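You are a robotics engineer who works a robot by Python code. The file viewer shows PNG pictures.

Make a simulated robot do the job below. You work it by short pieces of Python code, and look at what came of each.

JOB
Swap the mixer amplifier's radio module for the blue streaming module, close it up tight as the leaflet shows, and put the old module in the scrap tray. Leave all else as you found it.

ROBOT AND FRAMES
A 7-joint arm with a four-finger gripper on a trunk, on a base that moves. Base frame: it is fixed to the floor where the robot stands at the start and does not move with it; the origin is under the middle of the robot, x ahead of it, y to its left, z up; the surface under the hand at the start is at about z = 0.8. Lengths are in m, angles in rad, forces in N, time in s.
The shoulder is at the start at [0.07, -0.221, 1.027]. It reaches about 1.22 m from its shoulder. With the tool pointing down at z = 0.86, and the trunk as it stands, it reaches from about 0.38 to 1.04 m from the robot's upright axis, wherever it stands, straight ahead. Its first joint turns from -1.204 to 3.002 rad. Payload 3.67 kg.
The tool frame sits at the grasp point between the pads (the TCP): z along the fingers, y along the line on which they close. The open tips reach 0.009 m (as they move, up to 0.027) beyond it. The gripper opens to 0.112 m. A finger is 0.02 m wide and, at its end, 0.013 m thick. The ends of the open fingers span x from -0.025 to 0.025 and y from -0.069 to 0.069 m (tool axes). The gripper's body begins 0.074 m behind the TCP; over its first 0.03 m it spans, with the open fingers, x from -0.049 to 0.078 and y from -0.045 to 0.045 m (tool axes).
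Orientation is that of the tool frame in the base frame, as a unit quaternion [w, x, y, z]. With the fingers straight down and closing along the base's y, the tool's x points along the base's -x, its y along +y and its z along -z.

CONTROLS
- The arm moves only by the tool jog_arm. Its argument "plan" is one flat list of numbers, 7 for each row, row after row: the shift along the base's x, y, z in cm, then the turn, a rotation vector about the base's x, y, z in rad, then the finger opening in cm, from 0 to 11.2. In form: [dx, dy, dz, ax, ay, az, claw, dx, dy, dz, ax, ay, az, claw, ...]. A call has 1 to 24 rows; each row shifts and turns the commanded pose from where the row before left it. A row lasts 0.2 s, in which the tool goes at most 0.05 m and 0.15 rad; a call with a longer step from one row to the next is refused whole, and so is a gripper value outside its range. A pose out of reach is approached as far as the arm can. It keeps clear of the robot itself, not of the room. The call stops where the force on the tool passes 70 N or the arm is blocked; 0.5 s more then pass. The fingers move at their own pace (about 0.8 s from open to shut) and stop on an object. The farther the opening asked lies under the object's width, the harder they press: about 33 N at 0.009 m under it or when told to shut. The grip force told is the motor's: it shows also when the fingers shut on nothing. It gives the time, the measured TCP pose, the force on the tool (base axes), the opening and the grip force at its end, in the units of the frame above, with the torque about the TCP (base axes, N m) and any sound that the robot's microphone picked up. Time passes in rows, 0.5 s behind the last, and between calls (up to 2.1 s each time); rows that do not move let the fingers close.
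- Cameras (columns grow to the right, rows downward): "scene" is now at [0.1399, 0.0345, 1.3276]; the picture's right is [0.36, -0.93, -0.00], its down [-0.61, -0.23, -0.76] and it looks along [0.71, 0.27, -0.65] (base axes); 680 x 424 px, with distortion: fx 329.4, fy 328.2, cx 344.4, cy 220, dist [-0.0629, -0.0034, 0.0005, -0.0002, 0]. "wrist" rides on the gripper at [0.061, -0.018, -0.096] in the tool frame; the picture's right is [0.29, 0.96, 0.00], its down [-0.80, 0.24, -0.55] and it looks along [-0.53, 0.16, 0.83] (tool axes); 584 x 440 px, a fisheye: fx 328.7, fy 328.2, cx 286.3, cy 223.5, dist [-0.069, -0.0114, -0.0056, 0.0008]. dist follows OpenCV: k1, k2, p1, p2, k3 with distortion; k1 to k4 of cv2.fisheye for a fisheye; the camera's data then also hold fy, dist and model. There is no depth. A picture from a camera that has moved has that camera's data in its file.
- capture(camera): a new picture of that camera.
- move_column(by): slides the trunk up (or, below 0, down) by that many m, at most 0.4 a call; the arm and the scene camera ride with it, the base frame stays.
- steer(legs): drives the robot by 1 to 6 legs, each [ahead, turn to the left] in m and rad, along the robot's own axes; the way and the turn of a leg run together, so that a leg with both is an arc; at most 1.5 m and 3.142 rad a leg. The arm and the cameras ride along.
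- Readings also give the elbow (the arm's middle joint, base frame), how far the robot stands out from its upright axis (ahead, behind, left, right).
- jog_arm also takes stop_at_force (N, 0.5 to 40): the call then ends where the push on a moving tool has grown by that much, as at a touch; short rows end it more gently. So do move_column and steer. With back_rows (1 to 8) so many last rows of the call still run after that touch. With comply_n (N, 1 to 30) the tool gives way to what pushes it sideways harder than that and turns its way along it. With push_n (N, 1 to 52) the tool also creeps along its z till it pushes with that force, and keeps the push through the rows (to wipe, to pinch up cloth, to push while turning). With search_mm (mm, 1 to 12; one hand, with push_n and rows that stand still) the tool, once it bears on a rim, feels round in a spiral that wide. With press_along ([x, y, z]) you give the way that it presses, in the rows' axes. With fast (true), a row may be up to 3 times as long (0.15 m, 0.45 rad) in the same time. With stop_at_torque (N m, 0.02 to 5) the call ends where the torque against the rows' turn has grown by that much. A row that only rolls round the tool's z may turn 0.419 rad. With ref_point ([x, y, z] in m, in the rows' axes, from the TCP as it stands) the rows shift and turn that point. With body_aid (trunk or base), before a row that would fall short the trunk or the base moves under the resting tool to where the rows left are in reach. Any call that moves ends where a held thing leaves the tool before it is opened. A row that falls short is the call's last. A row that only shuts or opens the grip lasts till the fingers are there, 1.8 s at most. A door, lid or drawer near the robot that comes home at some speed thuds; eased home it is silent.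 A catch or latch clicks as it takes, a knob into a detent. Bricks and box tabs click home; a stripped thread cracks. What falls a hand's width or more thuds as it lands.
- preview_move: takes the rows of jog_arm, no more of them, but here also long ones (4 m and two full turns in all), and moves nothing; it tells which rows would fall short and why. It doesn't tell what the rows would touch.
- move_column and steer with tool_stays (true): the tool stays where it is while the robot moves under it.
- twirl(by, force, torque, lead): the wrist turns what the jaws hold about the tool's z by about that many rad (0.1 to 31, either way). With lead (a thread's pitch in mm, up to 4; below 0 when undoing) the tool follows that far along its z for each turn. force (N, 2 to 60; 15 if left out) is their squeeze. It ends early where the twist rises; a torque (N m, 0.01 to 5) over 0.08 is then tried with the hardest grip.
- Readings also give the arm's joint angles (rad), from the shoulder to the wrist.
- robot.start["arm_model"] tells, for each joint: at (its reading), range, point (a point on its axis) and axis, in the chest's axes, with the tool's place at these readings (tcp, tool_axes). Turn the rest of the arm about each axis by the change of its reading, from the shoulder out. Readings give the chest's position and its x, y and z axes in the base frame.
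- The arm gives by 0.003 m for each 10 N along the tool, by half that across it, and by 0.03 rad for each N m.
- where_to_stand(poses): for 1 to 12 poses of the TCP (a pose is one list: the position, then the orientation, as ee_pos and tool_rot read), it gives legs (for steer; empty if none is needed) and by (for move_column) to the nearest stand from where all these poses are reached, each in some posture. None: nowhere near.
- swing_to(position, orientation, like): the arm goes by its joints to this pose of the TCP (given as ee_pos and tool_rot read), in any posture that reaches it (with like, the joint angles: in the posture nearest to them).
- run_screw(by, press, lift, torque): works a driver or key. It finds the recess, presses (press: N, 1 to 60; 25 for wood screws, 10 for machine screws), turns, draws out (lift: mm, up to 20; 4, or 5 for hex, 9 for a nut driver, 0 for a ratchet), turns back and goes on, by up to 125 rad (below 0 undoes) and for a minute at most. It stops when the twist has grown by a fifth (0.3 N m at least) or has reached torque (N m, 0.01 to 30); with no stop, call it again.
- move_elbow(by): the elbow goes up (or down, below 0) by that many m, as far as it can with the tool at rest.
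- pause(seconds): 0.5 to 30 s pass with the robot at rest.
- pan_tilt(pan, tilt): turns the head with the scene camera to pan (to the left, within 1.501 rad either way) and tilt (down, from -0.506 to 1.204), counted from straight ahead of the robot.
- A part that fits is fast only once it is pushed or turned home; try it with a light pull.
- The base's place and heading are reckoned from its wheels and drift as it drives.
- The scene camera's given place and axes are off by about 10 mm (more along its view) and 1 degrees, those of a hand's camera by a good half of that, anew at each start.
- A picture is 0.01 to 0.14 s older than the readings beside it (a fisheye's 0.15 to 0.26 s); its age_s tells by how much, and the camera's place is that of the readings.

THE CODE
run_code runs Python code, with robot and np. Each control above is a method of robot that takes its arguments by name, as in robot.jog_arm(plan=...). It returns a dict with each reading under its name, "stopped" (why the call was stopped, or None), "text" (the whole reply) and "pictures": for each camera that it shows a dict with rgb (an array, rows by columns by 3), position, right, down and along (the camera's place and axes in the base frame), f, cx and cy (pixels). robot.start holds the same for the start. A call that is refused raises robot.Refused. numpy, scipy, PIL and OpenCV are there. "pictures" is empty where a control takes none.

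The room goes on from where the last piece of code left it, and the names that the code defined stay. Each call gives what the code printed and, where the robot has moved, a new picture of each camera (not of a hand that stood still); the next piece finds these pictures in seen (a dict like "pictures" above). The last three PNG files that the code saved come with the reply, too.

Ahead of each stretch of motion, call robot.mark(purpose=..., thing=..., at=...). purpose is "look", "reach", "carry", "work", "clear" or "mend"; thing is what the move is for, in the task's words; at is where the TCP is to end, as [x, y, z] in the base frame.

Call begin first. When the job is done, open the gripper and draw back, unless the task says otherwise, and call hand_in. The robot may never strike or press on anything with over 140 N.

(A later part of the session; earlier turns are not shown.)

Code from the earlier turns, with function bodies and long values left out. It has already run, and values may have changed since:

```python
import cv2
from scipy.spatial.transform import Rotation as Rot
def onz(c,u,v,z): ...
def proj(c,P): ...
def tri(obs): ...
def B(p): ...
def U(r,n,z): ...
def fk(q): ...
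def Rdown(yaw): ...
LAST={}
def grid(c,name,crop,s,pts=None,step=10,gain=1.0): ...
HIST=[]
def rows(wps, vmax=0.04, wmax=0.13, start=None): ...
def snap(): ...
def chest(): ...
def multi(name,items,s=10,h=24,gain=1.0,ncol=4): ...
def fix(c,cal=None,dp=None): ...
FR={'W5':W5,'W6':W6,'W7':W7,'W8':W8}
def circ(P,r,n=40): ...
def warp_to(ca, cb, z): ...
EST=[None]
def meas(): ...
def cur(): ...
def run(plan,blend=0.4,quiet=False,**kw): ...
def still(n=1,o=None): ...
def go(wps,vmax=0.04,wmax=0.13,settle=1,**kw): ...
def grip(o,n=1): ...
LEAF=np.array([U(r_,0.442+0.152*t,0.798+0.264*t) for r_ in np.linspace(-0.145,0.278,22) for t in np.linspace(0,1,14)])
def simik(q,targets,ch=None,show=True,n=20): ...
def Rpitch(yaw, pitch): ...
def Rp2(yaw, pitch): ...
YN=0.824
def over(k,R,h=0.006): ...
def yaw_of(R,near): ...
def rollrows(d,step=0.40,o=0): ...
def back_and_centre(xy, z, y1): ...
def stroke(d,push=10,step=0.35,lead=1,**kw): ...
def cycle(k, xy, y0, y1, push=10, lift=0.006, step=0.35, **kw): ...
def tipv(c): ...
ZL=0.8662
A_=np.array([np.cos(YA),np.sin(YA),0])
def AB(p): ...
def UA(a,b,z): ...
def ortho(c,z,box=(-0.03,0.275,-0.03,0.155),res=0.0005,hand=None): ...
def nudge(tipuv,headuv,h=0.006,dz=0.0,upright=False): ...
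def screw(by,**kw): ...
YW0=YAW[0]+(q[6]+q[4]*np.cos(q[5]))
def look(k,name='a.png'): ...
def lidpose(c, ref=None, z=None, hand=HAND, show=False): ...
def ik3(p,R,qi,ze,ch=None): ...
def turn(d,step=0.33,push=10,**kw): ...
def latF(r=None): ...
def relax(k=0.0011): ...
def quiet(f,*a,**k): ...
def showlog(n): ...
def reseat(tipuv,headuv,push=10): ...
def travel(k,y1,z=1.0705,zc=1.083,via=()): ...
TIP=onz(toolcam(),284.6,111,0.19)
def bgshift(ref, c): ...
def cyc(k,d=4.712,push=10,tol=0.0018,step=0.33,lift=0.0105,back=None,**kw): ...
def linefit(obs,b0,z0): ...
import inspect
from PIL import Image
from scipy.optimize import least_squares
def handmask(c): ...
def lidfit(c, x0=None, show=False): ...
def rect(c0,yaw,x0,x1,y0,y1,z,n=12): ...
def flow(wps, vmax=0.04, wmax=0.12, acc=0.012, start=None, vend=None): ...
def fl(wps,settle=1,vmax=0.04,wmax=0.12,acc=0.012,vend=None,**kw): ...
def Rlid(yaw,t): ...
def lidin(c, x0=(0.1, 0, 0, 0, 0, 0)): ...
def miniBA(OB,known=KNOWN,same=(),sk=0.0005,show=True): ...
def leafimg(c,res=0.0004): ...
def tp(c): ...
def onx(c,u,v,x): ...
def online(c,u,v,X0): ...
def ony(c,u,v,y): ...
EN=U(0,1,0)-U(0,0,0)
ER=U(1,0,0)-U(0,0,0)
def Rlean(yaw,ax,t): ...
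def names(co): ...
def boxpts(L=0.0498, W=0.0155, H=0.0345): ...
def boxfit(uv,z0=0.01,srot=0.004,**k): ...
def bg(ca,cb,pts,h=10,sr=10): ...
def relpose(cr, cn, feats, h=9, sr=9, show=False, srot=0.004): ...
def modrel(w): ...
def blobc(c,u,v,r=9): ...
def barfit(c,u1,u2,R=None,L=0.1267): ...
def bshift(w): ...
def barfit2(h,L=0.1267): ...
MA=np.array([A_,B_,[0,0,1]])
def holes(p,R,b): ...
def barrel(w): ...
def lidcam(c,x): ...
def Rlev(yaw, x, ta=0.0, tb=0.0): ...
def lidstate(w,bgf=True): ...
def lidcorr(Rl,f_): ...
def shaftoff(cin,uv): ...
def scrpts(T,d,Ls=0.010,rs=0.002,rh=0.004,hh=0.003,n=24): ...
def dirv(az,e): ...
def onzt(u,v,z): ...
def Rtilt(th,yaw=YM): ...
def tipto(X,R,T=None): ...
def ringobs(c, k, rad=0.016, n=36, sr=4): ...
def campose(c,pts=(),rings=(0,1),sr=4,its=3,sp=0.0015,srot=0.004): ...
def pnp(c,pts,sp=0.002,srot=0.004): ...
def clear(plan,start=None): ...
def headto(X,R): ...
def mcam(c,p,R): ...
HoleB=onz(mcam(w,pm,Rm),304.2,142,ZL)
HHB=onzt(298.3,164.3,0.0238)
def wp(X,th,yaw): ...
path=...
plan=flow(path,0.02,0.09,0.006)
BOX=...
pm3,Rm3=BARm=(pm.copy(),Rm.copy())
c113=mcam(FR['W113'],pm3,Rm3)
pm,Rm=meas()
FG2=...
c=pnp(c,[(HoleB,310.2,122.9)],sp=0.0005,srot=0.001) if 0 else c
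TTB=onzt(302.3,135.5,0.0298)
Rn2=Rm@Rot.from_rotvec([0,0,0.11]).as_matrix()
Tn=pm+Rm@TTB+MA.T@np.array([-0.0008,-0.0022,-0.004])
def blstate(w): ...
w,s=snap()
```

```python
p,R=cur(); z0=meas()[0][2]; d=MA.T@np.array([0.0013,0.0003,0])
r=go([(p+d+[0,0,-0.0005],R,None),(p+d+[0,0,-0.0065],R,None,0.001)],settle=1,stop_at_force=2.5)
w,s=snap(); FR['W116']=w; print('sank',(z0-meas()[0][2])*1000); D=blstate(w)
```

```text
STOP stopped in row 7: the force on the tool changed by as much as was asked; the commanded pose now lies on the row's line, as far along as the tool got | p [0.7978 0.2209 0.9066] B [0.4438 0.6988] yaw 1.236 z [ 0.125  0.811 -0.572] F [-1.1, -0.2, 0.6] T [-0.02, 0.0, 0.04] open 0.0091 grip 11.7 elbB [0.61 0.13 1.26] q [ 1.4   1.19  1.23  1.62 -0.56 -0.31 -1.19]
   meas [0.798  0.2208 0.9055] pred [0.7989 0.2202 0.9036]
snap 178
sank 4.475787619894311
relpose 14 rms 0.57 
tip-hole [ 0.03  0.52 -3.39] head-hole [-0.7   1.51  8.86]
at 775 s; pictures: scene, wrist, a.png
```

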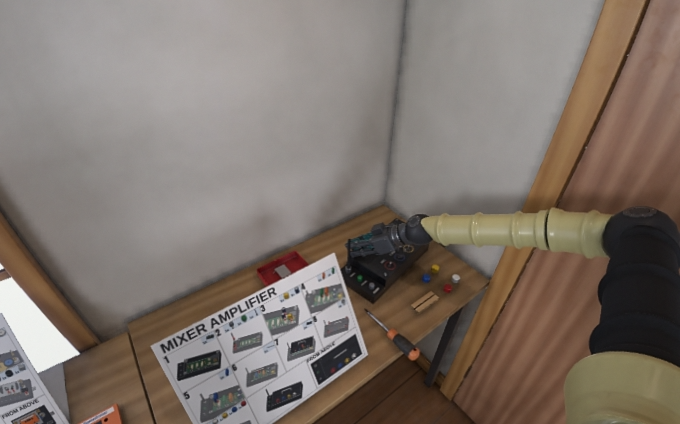

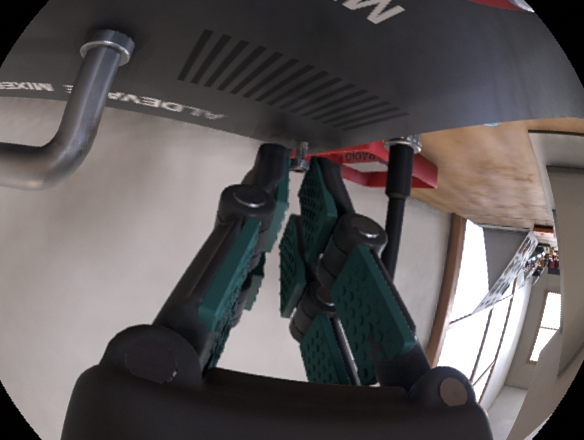

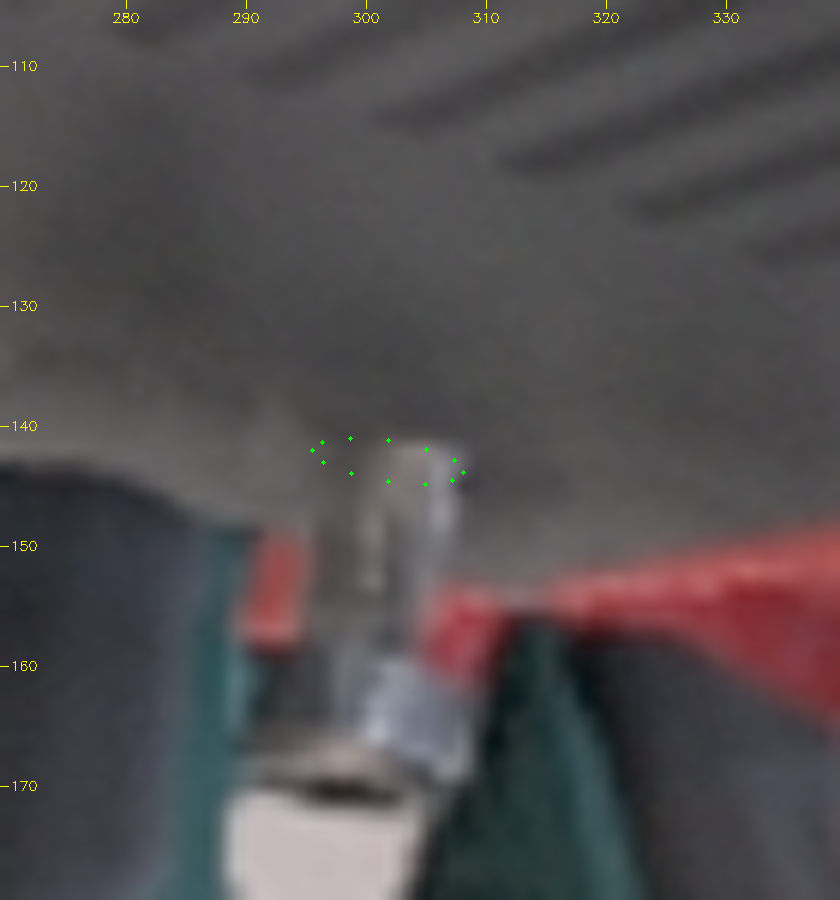

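```python
p,R=cur(); d=MA.T@np.array([0.0,-0.0009,0])
r=go([(p+d,R,None),(p+d+[0,0,-0.0016],R,None,0.0008)],settle=2,stop_at_force=4.5)
w,s=snap(); FR['W117']=w; print('sank',(z0-meas()[0][2])*1000); D=blstate(w)
```

```text
| p [0.798  0.2197 0.9045] B [0.4448 0.698 ] yaw 1.236 z [ 0.125  0.811 -0.572] F [-0.1, -0.1, 0.1] T [0.01, -0.02, 0.02] open 0.0091 grip 11.4 elbB [0.61 0.13 1.26] q [ 1.4   1.19  1.23  1.62 -0.56 -0.31 -1.19]
    ['mean force: [0.11, -0.3, 0.49]']
   meas [0.798  0.2188 0.9039] pred [0.7975 0.22   0.9039]
snap 179
sank 6.146363751275641
relpose 14 rms 1.79 
tip-hole [ 0.39 -0.33 -4.27] head-hole [-0.33  0.65  7.99]
at 777 s; pictures: scene, wrist, a.png
```

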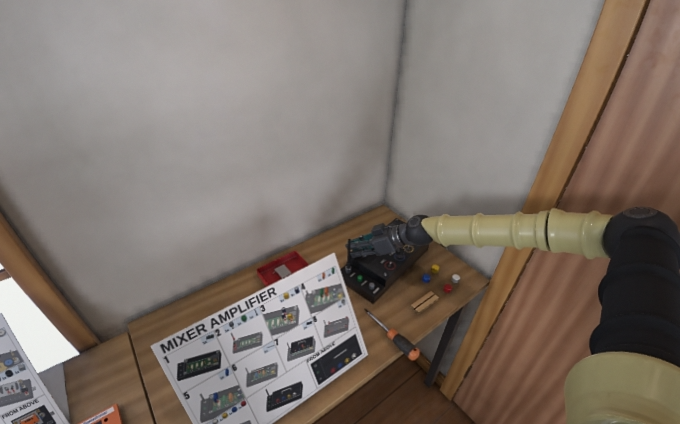

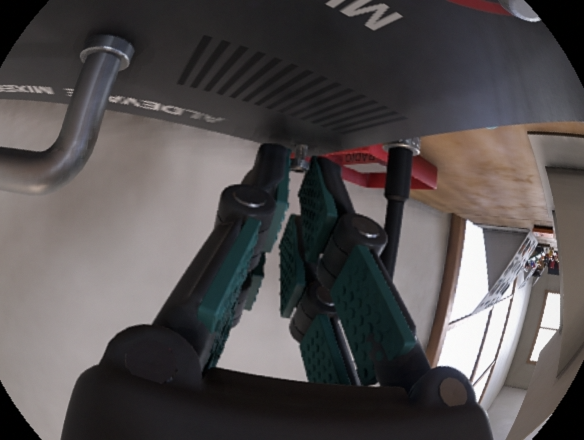

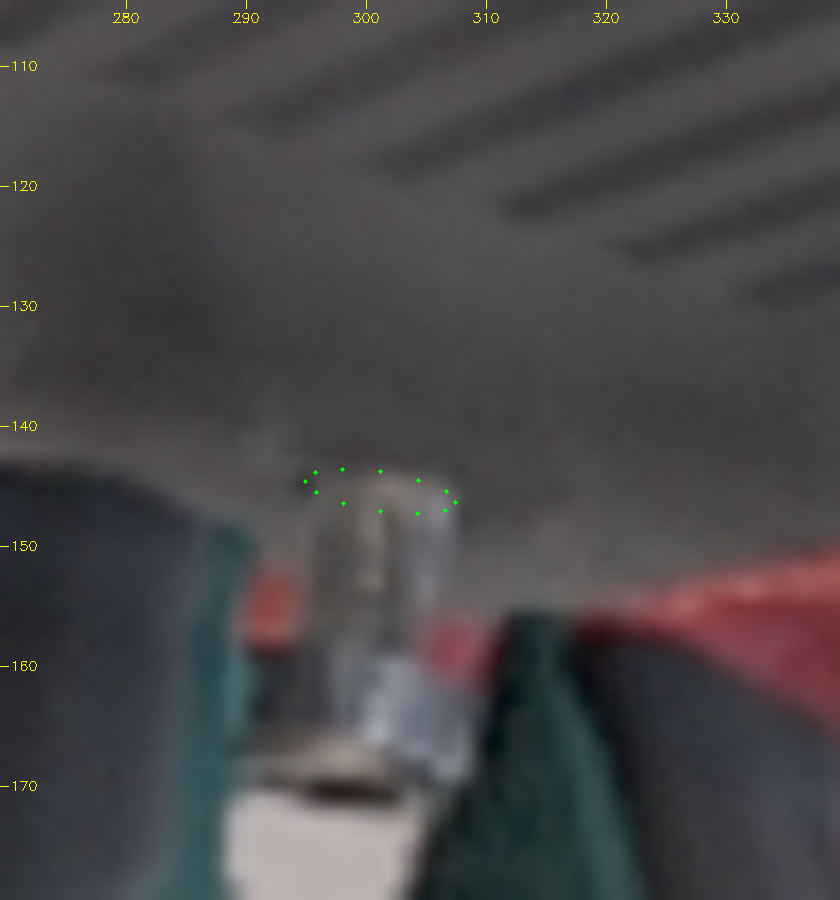

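```python
grip(1.6)
w,s=snap(); FR['W118']=w
Image.fromarray(np.hstack([cv2.resize((255*(c['rgb'][115:185,270:340]/255.)**(1/1.5)).astype(np.uint8),None,fx=8,fy=8,interpolation=cv2.INTER_CUBIC) for c in (FR['W117'],w)])).save('a.png')
```

```text
| p [0.7985 0.2201 0.9048] B [0.4449 0.6987] yaw 1.236 z [ 0.125  0.811 -0.572] F [-0.3, 0.1, 0.1] T [0.02, -0.01, 0.03] open 0.0163 grip 0.1 elbB [0.61 0.13 1.26] q [ 1.4   1.19  1.23  1.62 -0.56 -0.31 -1.19]
    ['mean force: [-0.25, 0.2, 0.54]']
   meas [0.7989 0.2196 0.9041] pred [0.7977 0.2195 0.9039]
snap 180
at 777 s; pictures: scene, wrist, a.png
```

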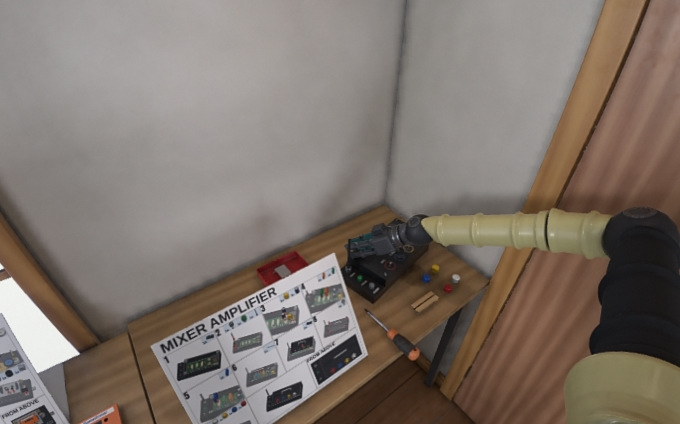

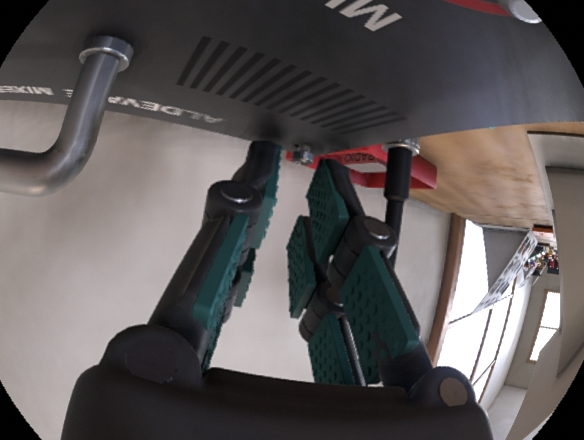

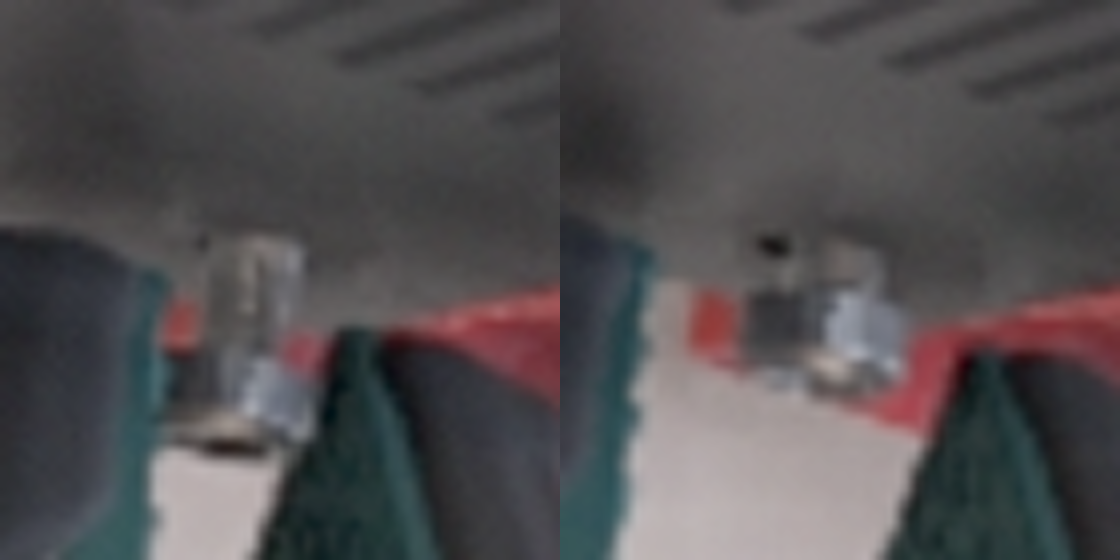

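```python
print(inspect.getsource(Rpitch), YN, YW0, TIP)
def Rr(yaw,pitch,roll): return Rpitch(yaw,pitch)@Rot.from_rotvec([0,0,roll]).as_matrix()
p,R=cur(); print(Rot.from_matrix(Rr(1.42,0.96,0.11)@R.T).magnitude())
RH=Rp2(0.824,np.pi/2-0.037)
for sg in (1,-1):
    print('roll',sg)
    path=[(p+[0,0,0.02],R,1.6),(U(0.475,0.62,0.975),Rr(1.35,1.0,0.11+sg*0.3),5),(U(0.44,0.46,0.98),Rr(1.15,1.2,sg*1.7),5),(U(0.38,0.335,0.91),Rr(0.9,1.45,sg*2.9),5),(U(0.366,0.305,0.8165),RH,5)]
    q=simik(LAST['joint angles'],path)
    back=[(U(.366,.368,.85),RH),(U(.37,.37,.93),Rp2(YN,1.3)),(U(.41,.44,1.07),Rp2(YN+.1,.65)),(U(.455,.56,1.11),Rp2(YN+.4,.05))]
    simik(q,back)
    plan=flow(path,0.045,0.145,0.014); pl2=flow([(a,b,5) for a,b in back],0.045,0.145,0.014,start=path[-1][:2]); print(len(plan),clear(plan))
    pr=rows(path,0.3,1.0)+rows([(a,b,5) for a,b in back],0.3,1.0,start=path[-1][:2]); print(len(pr),robot.preview_move(plan=[float(x) for r_ in pr for x in r_])['text'][:300])
```

```text
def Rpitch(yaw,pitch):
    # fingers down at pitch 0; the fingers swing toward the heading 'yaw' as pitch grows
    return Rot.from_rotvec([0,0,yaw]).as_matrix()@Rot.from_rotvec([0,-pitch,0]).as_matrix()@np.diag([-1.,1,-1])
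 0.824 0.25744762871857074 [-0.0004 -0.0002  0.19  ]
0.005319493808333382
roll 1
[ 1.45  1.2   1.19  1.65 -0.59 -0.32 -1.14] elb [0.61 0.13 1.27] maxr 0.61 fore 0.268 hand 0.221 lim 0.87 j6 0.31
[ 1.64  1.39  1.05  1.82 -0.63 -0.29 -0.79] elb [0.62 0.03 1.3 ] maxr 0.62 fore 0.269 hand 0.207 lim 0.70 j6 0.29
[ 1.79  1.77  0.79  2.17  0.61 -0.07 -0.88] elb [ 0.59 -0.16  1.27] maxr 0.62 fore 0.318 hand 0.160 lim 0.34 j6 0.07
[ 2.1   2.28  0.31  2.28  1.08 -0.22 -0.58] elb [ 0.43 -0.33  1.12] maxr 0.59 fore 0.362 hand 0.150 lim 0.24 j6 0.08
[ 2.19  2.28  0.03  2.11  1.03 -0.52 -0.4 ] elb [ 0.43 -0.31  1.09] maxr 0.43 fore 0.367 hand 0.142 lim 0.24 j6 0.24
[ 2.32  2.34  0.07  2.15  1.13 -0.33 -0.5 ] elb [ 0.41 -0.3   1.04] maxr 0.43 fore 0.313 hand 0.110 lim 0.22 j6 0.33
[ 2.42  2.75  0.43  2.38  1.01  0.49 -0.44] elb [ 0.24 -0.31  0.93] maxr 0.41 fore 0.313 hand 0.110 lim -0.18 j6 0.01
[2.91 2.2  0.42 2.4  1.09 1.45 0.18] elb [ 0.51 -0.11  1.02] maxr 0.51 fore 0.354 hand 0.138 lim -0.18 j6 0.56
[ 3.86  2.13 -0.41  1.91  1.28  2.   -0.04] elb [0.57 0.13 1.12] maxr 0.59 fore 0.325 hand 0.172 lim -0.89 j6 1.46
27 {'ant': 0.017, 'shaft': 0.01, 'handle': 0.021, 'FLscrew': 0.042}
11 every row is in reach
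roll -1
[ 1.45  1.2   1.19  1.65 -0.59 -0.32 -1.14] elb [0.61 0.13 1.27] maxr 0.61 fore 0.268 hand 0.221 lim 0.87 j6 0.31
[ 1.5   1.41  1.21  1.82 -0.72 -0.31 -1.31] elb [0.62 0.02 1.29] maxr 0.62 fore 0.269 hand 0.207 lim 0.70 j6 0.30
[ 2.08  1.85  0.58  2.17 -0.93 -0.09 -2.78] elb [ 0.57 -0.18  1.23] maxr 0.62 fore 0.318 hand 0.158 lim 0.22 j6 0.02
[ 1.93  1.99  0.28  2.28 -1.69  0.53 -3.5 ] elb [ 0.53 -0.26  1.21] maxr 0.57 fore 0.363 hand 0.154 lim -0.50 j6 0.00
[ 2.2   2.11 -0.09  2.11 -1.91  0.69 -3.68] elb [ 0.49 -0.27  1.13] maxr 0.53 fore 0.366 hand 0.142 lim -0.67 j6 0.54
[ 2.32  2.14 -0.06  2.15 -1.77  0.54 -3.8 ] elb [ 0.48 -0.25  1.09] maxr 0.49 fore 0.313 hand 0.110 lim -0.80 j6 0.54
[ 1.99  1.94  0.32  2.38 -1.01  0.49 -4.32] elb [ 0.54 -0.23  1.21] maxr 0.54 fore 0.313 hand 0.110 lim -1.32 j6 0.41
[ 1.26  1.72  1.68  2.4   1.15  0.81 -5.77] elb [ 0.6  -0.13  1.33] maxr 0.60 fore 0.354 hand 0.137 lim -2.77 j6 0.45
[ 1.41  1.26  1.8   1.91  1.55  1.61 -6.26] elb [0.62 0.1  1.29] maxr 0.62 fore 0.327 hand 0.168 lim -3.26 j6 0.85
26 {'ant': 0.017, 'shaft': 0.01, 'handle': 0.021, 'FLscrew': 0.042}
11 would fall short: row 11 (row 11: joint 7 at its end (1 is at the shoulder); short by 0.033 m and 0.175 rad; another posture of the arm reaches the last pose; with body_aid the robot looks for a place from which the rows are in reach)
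at 777 s; pictures: scene, wrist
```

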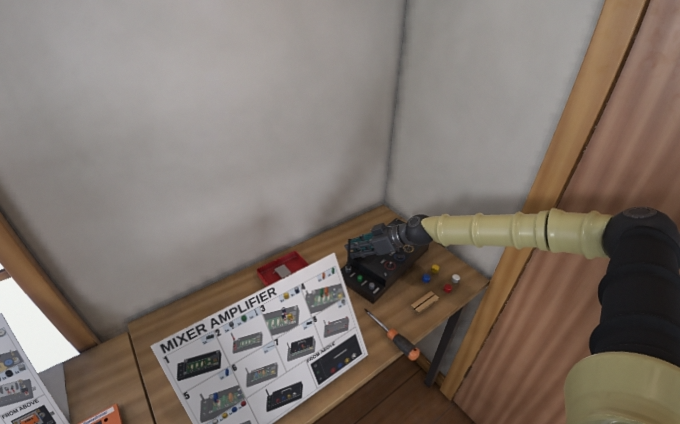

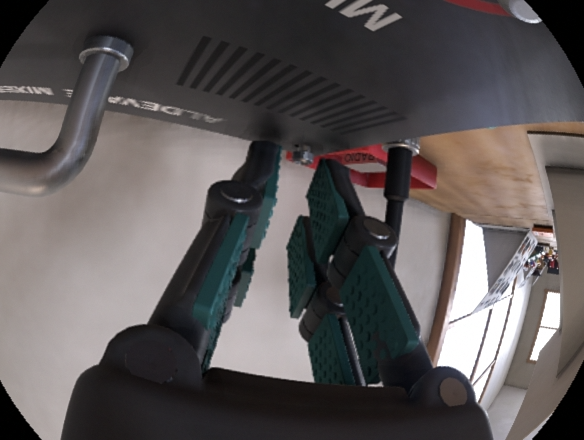

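```python
idx={f:i for f in ('W24','W25','W27','W28','W58','W60') for i,(a,b) in enumerate(HIST) if a is FR[f]}; print(idx)
Image.fromarray(np.vstack([np.hstack([HIST[idx[f]][1]['rgb'] for f in fs]) for fs in (('W24','W25'),('W28','W58'))])).save('a.png')
Image.fromarray(np.hstack([FR['W26']['rgb'],FR['W60']['rgb']])).save('b.png')
print(chest())
RN=Rdown(YN-np.pi)
q=simik([2.0,0.85,0.0,1.9,-1.2,-0.5,1.8],[(U(.40,.43,.95),Rdown(-1.6)),(U(0.36,0.408,0.828),RN),(U(.36,.385,.853),Rp2(YN,.12)),(U(.36,.33,.848),Rp2(YN,.7)),(U(.36,.305,.8145),Rp2(YN,np.pi/2))]+back)
```

```text
{'W24': 27, 'W25': 28, 'W27': 30, 'W28': 31, 'W58': 116, 'W60': 119}
(array([-0.0934,  0.0913,  1.3135]), 0.606)
[ 2.41  0.45 -0.2   2.19 -0.96 -0.22  2.7 ] elb [0.4  0.3  1.63] maxr 0.56 fore 0.232 hand 0.142 lim 0.30 j6 0.22
[ 2.09  0.26 -0.21  2.17 -0.57  0.12  3.16] elb [0.34 0.43 1.53] maxr 0.40 fore 0.176 hand 0.089 lim -0.16 j6 0.00
[ 2.13  0.26 -0.28  2.27 -0.58  0.31  3.13] elb [0.34 0.42 1.55] maxr 0.34 fore 0.176 hand 0.089 lim -0.16 j6 0.12
[ 1.96  0.53 -0.37  2.41 -0.7   1.18  2.85] elb [0.46 0.37 1.45] maxr 0.46 fore 0.225 hand 0.102 lim -0.11 j6 0.36
[ 1.39  0.86 -0.    2.09 -1.22  1.96  2.61] elb [0.56 0.25 1.22] maxr 0.56 fore 0.340 hand 0.129 lim 0.04 j6 1.23
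[ 1.58  0.84 -0.05  2.15 -1.13  1.84  2.65] elb [0.56 0.27 1.28] maxr 0.56 fore 0.313 hand 0.110 lim 0.05 j6 1.84
[ 1.95  0.75 -0.33  2.38 -1.    1.64  2.72] elb [0.54 0.29 1.42] maxr 0.56 fore 0.313 hand 0.110 lim 0.13 j6 1.64
[ 2.54  0.21 -0.58  2.4  -1.14  0.72  3.45] elb [0.3  0.3  1.71] maxr 0.54 fore 0.354 hand 0.138 lim -0.45 j6 0.72
[ 2.32 -0.2  -0.68  1.91 -2.19  0.83  4.54] elb [0.11 0.43 1.64] maxr 0.30 fore 0.326 hand 0.172 lim -1.54 j6 0.49
at 777 s; pictures: a.png, b.png
```

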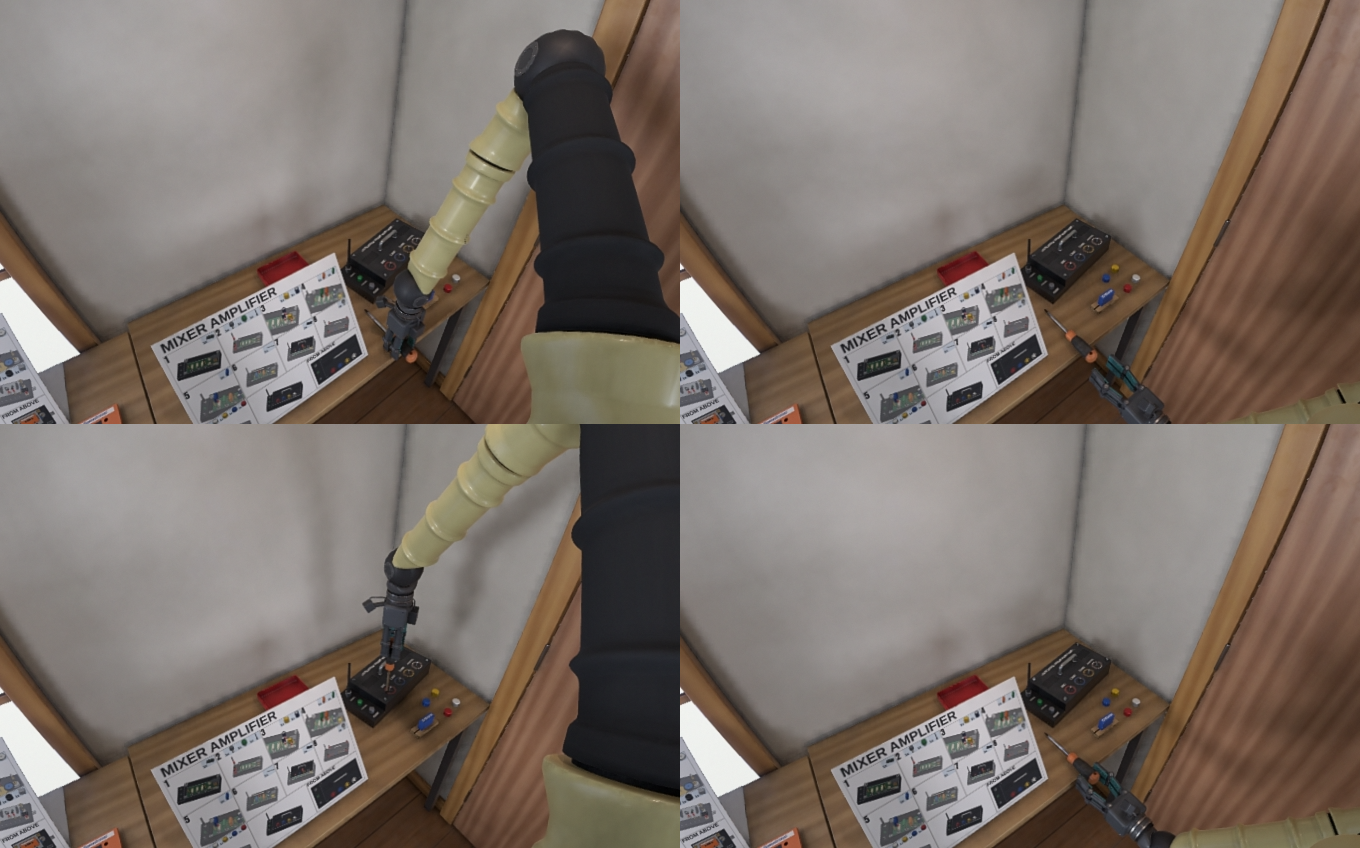

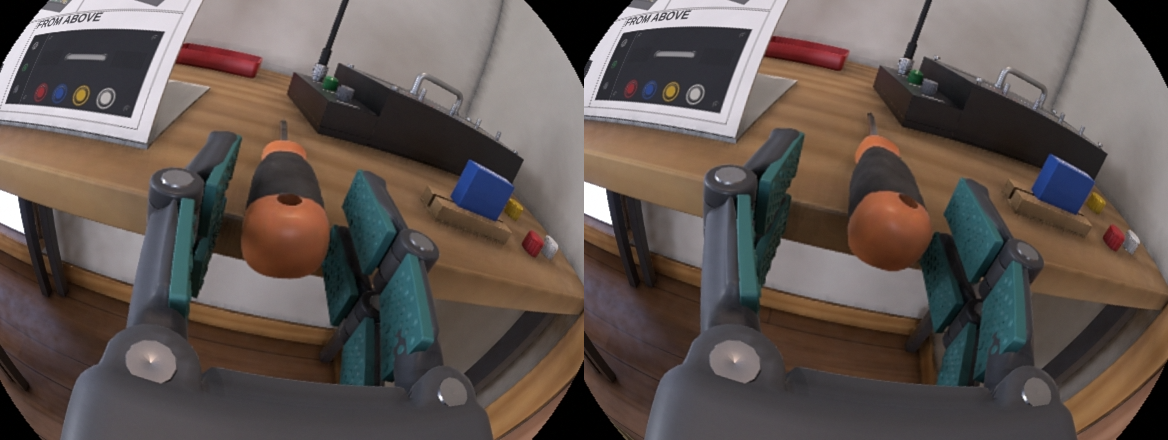

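```python
def fkw(q):
    c,h=chest(); C=Rot.from_rotvec([0,0,h]).as_matrix(); a,b,pts=fk(q); return C@a+c,C@b,[C@x+c for x in pts]
Ppre=U(0.366,0.29,0.84)
for ze in (1.22,1.18,1.14):
    for qi in ([1.4,0.9,0,2.1,-1.2,1.9,2.6],[1.8,1.7,0.1,2.1,-1.6,1.0,2.9]):
        q,e=ik3(Ppre,RH,qi,ze); print(ze,q.round(2),e.round(2))
def ikel(p,R,qi,ne):
    c,h=chest(); C=Rot.from_rotvec([0,0,h]).as_matrix(); qi=np.array(qi,float)
    def f(q):
        a,b,pts=fk(q); return np.r_[(C@a+c-p)*100,Rot.from_matrix(C@b@R.T).as_rotvec()*30,(q-qi)*0.01,(B(C@pts[3]+c)[1]-ne)*10]
    s_=least_squares(f,qi); return s_.x,B(C@fk(s_.x)[2][3]+c)
for ne in (0.2,0.1,0.0,-0.1):
    q,e=ikel(Ppre,RH,[1.6,1.4,0.1,2.1,-1.5,1.3,2.7],ne); print(ne,q.round(2),e.round(2))
```

```text
1.22 [ 1.43  0.65 -0.21  2.16 -1.07  2.18  2.72] [0.5  0.34 1.22]
1.22 [ 2.37  1.73 -0.5   2.16 -1.65  1.09  2.5 ] [ 0.59 -0.14  1.22]
1.18 [ 1.36  0.42 -0.32  2.16 -0.83  2.39  2.91] [0.42 0.41 1.18]
1.18 [ 2.11  1.96 -0.1   2.16 -1.79  0.84  2.55] [ 0.53 -0.24  1.18]
1.14 [ 1.28  0.24 -0.41  2.16 -0.54  2.52  3.16] [0.34 0.45 1.14]
1.14 [ 2.1   2.15  0.03  2.16 -1.96  0.64  2.64] [ 0.47 -0.3   1.14]
0.2 [ 1.49  0.98 -0.04  2.16 -1.3   1.84  2.57] [0.59 0.2  1.25]
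0.1 [ 1.47  1.19  0.11  2.16 -1.41  1.62  2.52] [0.61 0.1  1.26]
0.0 [ 1.29  1.39  0.41  2.16 -1.51  1.41  2.5 ] [0.62 0.   1.25]
-0.1 [-0.3   1.48  2.11  2.16 -1.61  1.18  2.49] [ 0.6  -0.1   1.23]
at 777 s; pictures: none, as the robot has not moved
```

```python
qT,e=ikel(Ppre,RH,[1.45,1.25,0.15,2.16,-1.45,1.55,2.5],0.06); print(qT.round(2),e)
p,R=cur()
P1=U(0.48,0.60,0.99); R1=Rr(1.36,1.0,0.2)
path=[(p+[0,0,0.02],R,1.6),(U(0.455,0.675,0.96),R,5),(P1,R1,5)]
q1=simik(LAST['joint angles'],path); plan=flow(path,0.04,0.14,0.012,vend=0.02); print(len(plan),clear(plan))
GP=np.array([[x,y,z] for lo,hi in BOX for x in (lo[0],hi[0]) for y in (lo[1]*1.5,hi[1]*1.5) for z in (lo[2],hi[2])])
for s_ in np.linspace(0,1,13):
    a,b,pts=fkw(q1+(qT-q1)*s_); Q=np.array([B(x) for x in a+GP@b.T]); over=Q[Q[:,1]>0.39]
    print(B(a).round(3),'z',np.round([b[:,2]@ER,b[:,2]@EN,b[2,2]],2),'elb',B(pts[3]).round(2),'low over bench',over[:,2].min().round(3) if len(over) else None,'r',Q[:,0].min().round(2),Q[:,0].max().round(2),'leaf %.3f'%min(np.linalg.norm(LEAF-x,axis=1).min() for x in a+GP@b.T))
```

```text
[ 1.44  1.27  0.19  2.16 -1.45  1.54  2.51] [0.618  0.06   1.2567]
[ 1.45  1.2   1.19  1.65 -0.59 -0.32 -1.14] elb [0.61 0.13 1.27] maxr 0.61 fore 0.268 hand 0.221 lim 0.87 j6 0.31
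[ 1.55  1.27  1.14  1.71 -0.65 -0.35 -1.07] elb [0.62 0.09 1.29] maxr 0.62 fore 0.269 hand 0.213 lim 0.80 j6 0.32
[ 1.63  1.45  1.09  1.85 -0.7  -0.34 -0.94] elb [0.62 0.   1.3 ] maxr 0.62 fore 0.287 hand 0.202 lim 0.66 j6 0.33
6 {'ant': 0.017, 'shaft': 0.009, 'handle': 0.02, 'FLscrew': 0.041}
[0.48 0.6  0.99] z [-0.42  0.73 -0.54] elb [0.62 0.   1.3 ] low over bench 0.95 r 0.44 0.61 leaf 0.167
[0.476 0.592 0.947] z [-0.35  0.76 -0.55] elb [0.62 0.01 1.3 ] low over bench 0.903 r 0.43 0.6 leaf 0.157
[0.471 0.579 0.909] z [-0.28  0.79 -0.55] elb [0.62 0.01 1.3 ] low over bench 0.863 r 0.41 0.6 leaf 0.139
[0.464 0.563 0.877] z [-0.22  0.82 -0.53] elb [0.62 0.02 1.29] low over bench 0.83 r 0.4 0.58 leaf 0.126
[0.456 0.542 0.851] z [-0.16  0.85 -0.51] elb [0.62 0.02 1.29] low over bench 0.805 r 0.39 0.56 leaf 0.119
[0.445 0.519 0.83 ] z [-0.12  0.87 -0.47] elb [0.62 0.03 1.28] low over bench 0.787 r 0.37 0.54 leaf 0.112
[0.434 0.493 0.816] z [-0.09  0.9  -0.42] elb [0.62 0.03 1.28] low over bench 0.776 r 0.35 0.51 leaf 0.100
[0.422 0.464 0.807] z [-0.07  0.93 -0.37] elb [0.62 0.04 1.28] low over bench 0.767 r 0.33 0.49 leaf 0.101
[0.409 0.432 0.804] z [-0.05  0.95 -0.31] elb [0.62 0.04 1.27] low over bench 0.759 r 0.3 0.49 leaf 0.095
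[0.396 0.399 0.805] z [-0.03  0.97 -0.25] elb [0.62 0.05 1.27] low over bench 0.762 r 0.29 0.48 leaf 0.082
[0.384 0.364 0.812] z [-0.02  0.98 -0.18] elb [0.62 0.05 1.26] low over bench 0.803 r 0.28 0.47 leaf 0.086
[0.374 0.328 0.824] z [-0.01  0.99 -0.11] elb [0.62 0.06 1.26] low over bench None r 0.29 0.46 leaf 0.112
[0.366 0.29  0.84 ] z [ 0.01  1.   -0.04] elb [0.62 0.06 1.26] low over bench None r 0.29 0.44 leaf 0.140
at 777 s; pictures: none, as the robot has not moved
```

```python
p,R=cur()
Ppre=U(0.3675,0.305,0.8160)
path=[(p+[0,0,0.022],R,1.6),(U(0.468,0.64,0.975),Rr(1.35,1.0,0.4),3),(U(0.445,0.49,0.985),Rr(1.15,1.15,1.5),5),(U(0.39,0.345,0.93),Rr(0.93,1.4,2.6),5),(Ppre,RH,5)]
plan=flow(path,0.048,0.148,0.018); print(len(plan),clear(plan))
pp,RR=cur(); low=[]
for row in plan:
    pp=pp+np.array(row[:3])/100; RR=Rot.from_rotvec(row[3:6]).as_matrix()@RR; Q=np.array([B(x) for x in pp+GP@RR.T]); ov=Q[Q[:,1]>0.345]
    low.append((round(ov[:,2].min(),3) if len(ov) else None,round(min(np.linalg.norm(LEAF-x,axis=1).min() for x in pp+GP@RR.T),2)))
print([(None if a is None else float(a),float(b)) for a,b in low])
print(robot.preview_move(plan=[float(x) for r_ in plan[:24] for x in r_])['text'][:200])
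```

```text
25 {'ant': 0.017, 'shaft': 0.011, 'handle': 0.022, 'FLscrew': 0.042}
[(0.883, 0.14), (0.906, 0.14), (0.926, 0.15), (0.932, 0.15), (0.933, 0.16), (0.932, 0.15), (0.932, 0.15), (0.934, 0.14), (0.937, 0.14), (0.941, 0.13), (0.944, 0.13), (0.946, 0.14), (0.943, 0.14), (0.931, 0.13), (0.919, 0.13), (0.923, 0.14), (0.916, 0.14), (0.907, 0.14), (0.901, 0.14), (0.892, 0.15), (0.878, 0.15), (0.855, 0.14), (None, 0.13), (None, 0.13), (None, 0.13)]
every row is in reach
at 777 s; pictures: scene, wrist
```

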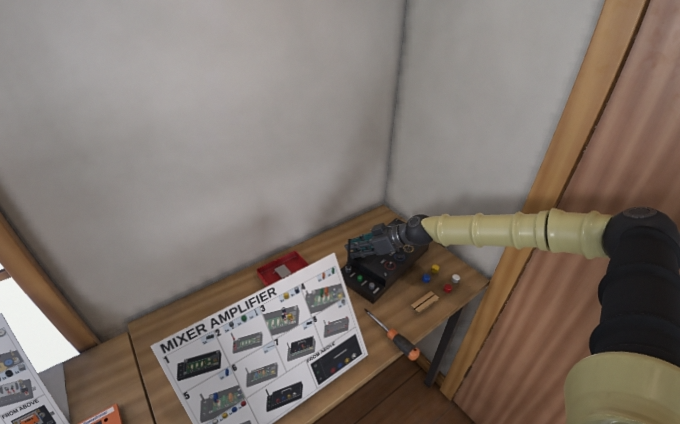

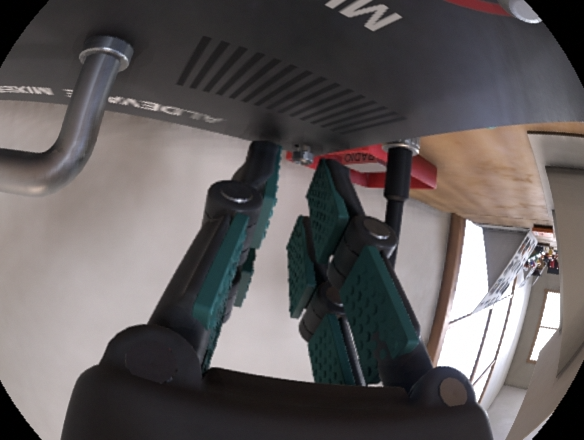

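```python
path=[(p+[0,0,0.022],R,1.6),(U(0.468,0.64,0.975),Rr(1.35,1.0,0.4),3),(U(0.445,0.49,0.985),Rr(1.15,1.15,1.5),5),(U(0.39,0.335,0.945),Rr(0.93,1.4,2.6),5),(U(0.368,0.298,0.85),RH,5)]
plan=flow(path,0.048,0.148,0.022); print(len(plan),clear(plan))
robot.mark(purpose='reach',thing='screwdriver',at=[float(x) for x in U(0.367,0.367,0.8145)])
r=run(plan)
w,s=snap(); FR['W119']=w
```

```text
25 {'ant': 0.017, 'shaft': 0.012, 'handle': 0.023, 'FLscrew': 0.043}
 | p [ 0.4762 -0.024   0.8645] B [0.3694 0.3015] yaw -1.406 z [ 0.668  0.743 -0.046] F [-0.1, -0.1, -0.3] T [0.01, 0.0, -0.01] open 0.0495 grip 0.0 elbB [ 0.35 -0.36  1.07] q [ 2.15  2.46  0.24  2.2   0.62 -0.3  -0.07]
 | p [ 0.4726 -0.0253  0.8502] B [0.3676 0.2981] yaw -2.493 z [ 0.677  0.735 -0.036] F [0.8, 0.5, 0.2] T [0.0, -0.05, 0.01] open 0.0495 grip 0.0 elbB [ 0.36 -0.36  1.07] q [ 2.15  2.44  0.2   2.18  0.73 -0.36 -0.12]
   meas [ 0.4723 -0.0254  0.8498] pred [ 0.4728 -0.0256  0.85  ]
snap 181
at 783 s; pictures: scene, wrist
```

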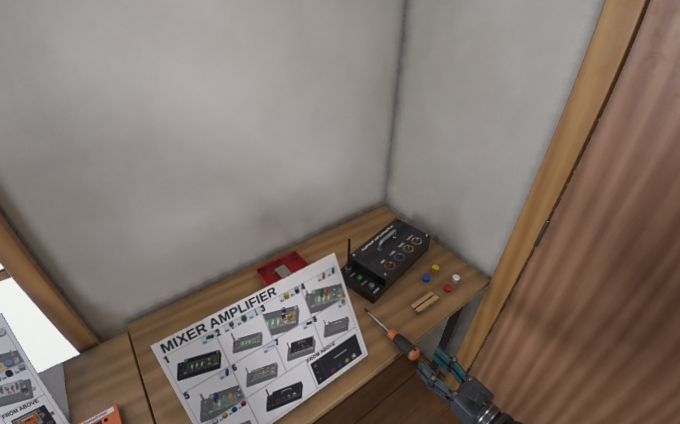

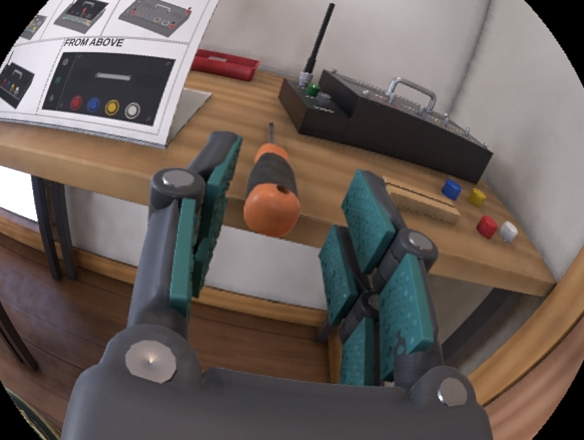

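```python
grid(w,'a.png',(230,110,320,245),7,step=10)
multi('m.png',[(w,271.3,123.5),(FR['W60'],286.5,113.5),(FR['W103'],424,132),(FR['W104'],446,150),(FR['W103'],484,33),(FR['W104'],511,43),(FR['W26'],283,120),(FR['W27'],285,112)],s=10,h=26,gain=1.3)
def butt(c,u,v):
    hsv=cv2.cvtColor(c['rgb'],cv2.COLOR_RGB2HSV); im=c['rgb'].astype(int)
    m=((im[...,0]-im[...,1])>0.42*im[...,0])&(im[...,0]>55); m=cv2.morphologyEx(m.astype(np.uint8),cv2.MORPH_CLOSE,np.ones((3,3),np.uint8))
    nl,lab=cv2.connectedComponents(m); k=(lab==lab[int(v),int(u)]).astype(np.uint8); ct=max(cv2.findContours(k,0,1)[0],key=len); hull=cv2.convexHull(ct); M_=cv2.moments(hull)
    return M_['m10']/M_['m00'],M_['m01']/M_['m00'],np.sqrt(M_['m00']/np.pi)
for f,u,v in (('W119',271,215),('W60',305,240),('W26',286,240),('W25',270,210),('W58',290,240)):
    try: print(f,np.round(butt(FR[f],u,v),1),B(FR[f]['p']).round(4))
    except Exception as e: print(f,e)
```

```text
W119 [272.4 211.3  25. ] [0.3676 0.2981 0.8502]
W60 [305.6 231.7  37.9] [0.3601 0.3572 0.8173]
W26 [284.7 237.5  41.7] [0.3594 0.3653 0.8152]
W25 [291.5 219.5 285.4] [0.3589 0.3022 0.8136]
W58 [299.4 223.9  39.3] [0.3615 0.3578 0.8171]
at 783 s; pictures: a.png, m.png
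```

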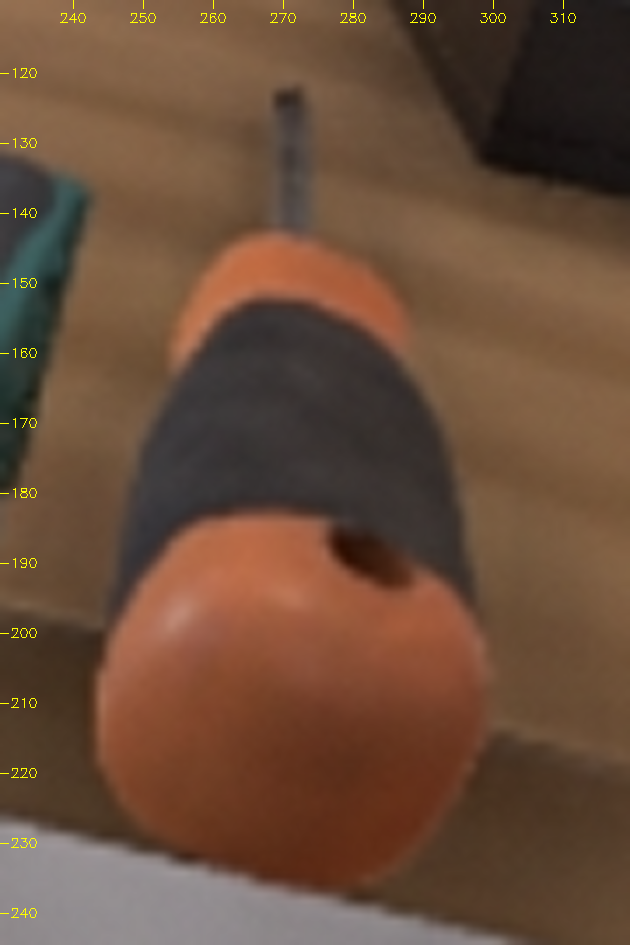

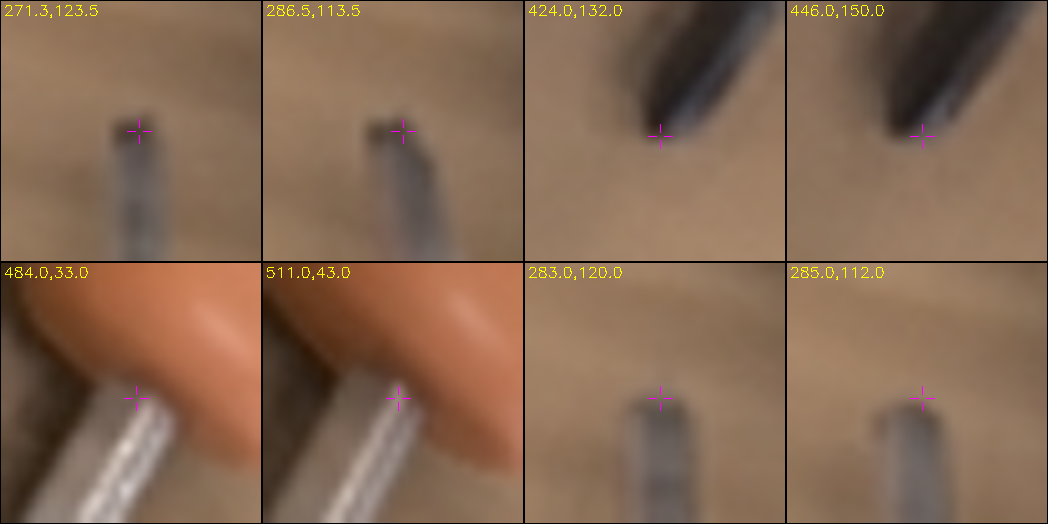

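```python
c119=mcam(w,*meas()); c60=fix(FR['W60'])
Xt,e=tri([(c119,270.7,122.8),(c60,285.2,113),(fix(FR['W103']),423.8,131.7),(fix(FR['W104']),444.5,150)]); print('tip',B(Xt).round(4),e)
Xc,e=tri([(fix(FR['W103']),484,33.3),(fix(FR['W104']),509.3,42.5)]); print('collar',B(Xc).round(4),e, B(onz(fix(FR['W103']),484,33.3,0.8125)).round(4))
Xb,e=tri([(c119,271.5,209.7),(c60,305.6,231)]); print('butt',B(Xb).round(4),e,[B(onz(c_,*u,0.8155)).round(4) for c_,u in ((c119,(271.5,209.7)),(c60,(305.6,231)))])
print('old: butt in tool at W26', (onzt(284.7,237,-0.008)*1000).round(1),' tip', (onzt(283,120.3,0.186)*1000).round(1))
d=(Xt-Xb)/np.linalg.norm(Xt-Xb); print('heading',np.arctan2(d[1],d[0]),'slope',d[2],np.linalg.norm(Xt-Xb))
Image.fromarray(np.hstack([cv2.resize(FR[f]['rgb'][90:300,200:380],None,fx=3,fy=3,interpolation=cv2.INTER_CUBIC) for f in ('W26','W27')])).save('a.png')
```

```text
tip [0.3638 0.5559 0.8055] [array([0.3, 0.2]), array([0.7, 1. ]), array([1.9, 1.3]), array([-0.5,  0.3])]
collar [0.3733 0.4597 0.8206] [array([0.1, 0.5]), array([-0.1, -0.6])] [0.369  0.4559 0.8125]
butt [0.3701 0.3715 0.812 ] [array([ 0.3, -0.4]), array([-0.4,  0.6])] [array([0.3692, 0.3656, 0.8155]), array([0.3688, 0.3671, 0.8155])]
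old: butt in tool at W26 [ 5.  -1.2 -8. ]  tip [ -8.3   0.7 186. ]
heading 0.8700573558453553 slope -0.035339890338191175 0.18464324554354272
at 783 s; pictures: a.png
```

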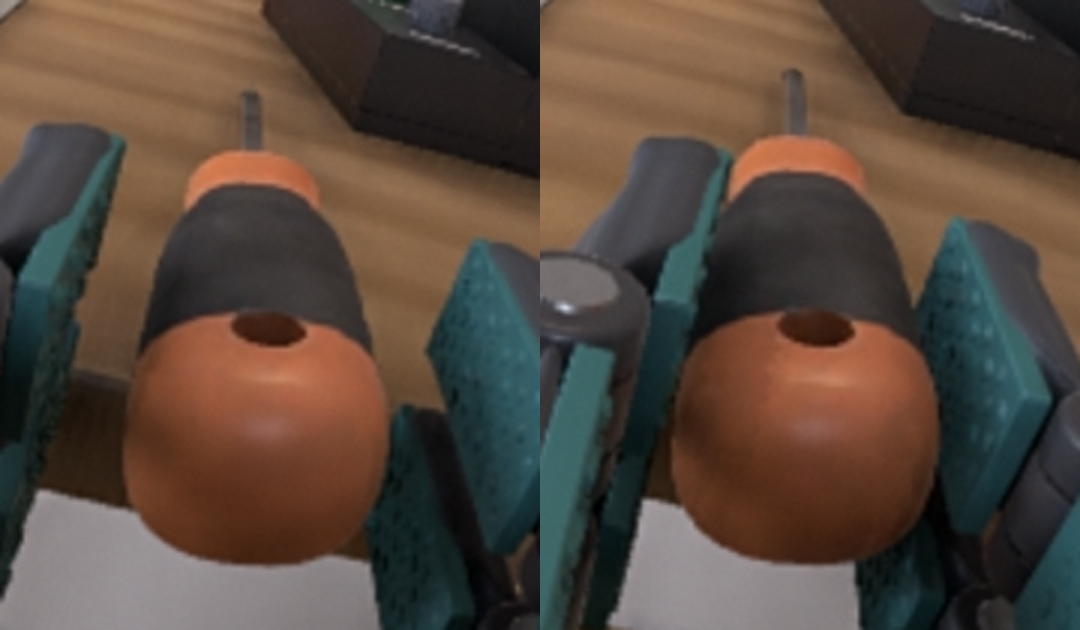

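```python
def rollof(c,uv,X0,d,rad=0.0155):
    d=d/np.linalg.norm(d); up=np.array([0,0,1.])-d*d[2]; up/=np.linalg.norm(up); rt=np.cross(d,up)
    r=least_squares(lambda x:proj(c,X0+x[0]*d+rad*(np.cos(x[1])*up+np.sin(x[1])*rt))[0]-uv,[0,0.2],x_scale=[0.01,1]); return r.x.round(4)
Xb=U(0.369,0.3665,0.815); Xt=U(0.3638,0.556,0.8072); dD=(Xt-Xb)/np.linalg.norm(Xt-Xb)
print('now',rollof(c119,(282.5,189),Xb,dD),rollof(c60,(320,204),Xb,dD))
c27=fix(FR['W27']); p27,R27=tp(c27); print('old, in hand',rollof(c27,(291.7,199.3),p27,R27[:,2]), 'hand roll',np.arcsin(R27[2,1]))
print(np.arctan2(dD[1],dD[0]),dD[2])
```

```text
now [0.0002 0.1866] [-0.0018  0.0261]
old, in hand [ 0.0006 -0.1078] hand roll -0.005661320313789264
0.8634337488630208 -0.04111067733170195
at 783 s; pictures: none, as the robot has not moved
```

```python
RH=Rp2(0.8634,np.pi/2-0.041); PG=Xb+dD*0.0
EST[0]=meas()
fl([(PG-0.045*dD+[0,0,0.004],RH,5),(PG-0.02*dD,RH,5),(PG,RH,5)],settle=2,vmax=0.018,acc=0.007,stop_at_force=6)
w,s=snap(); FR['W120']=w
print(np.round(butt(w,286,240),1),'old',np.round(butt(FR['W26'],286,240),1))
Image.fromarray(np.hstack([cv2.resize(FR[f]['rgb'][90:300,200:380],None,fx=3,fy=3,interpolation=cv2.INTER_CUBIC) for f in ('W26','W120')])).save('a.png')
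```

```text
7 rows
 | p [0.5177 0.0233 0.816 ] B [0.3685 0.3644] yaw -2.145 z [ 0.656  0.754 -0.042] F [-0.7, 0.1, 0.0] T [0.03, 0.03, 0.01] open 0.0495 grip 0.1 elbB [ 0.38 -0.29  1.02] q [ 2.36  2.4   0.06  2.08  0.77 -0.31 -0.18]
    ['mean force: [0.11, 0.35, 0.0]']
   meas [0.5187 0.0237 0.8168] pred [0.5195 0.0245 0.815 ]
snap 182
[287.6 238.   41.4] old [284.7 237.5  41.7]
at 787 s; pictures: scene, wrist, a.png
```

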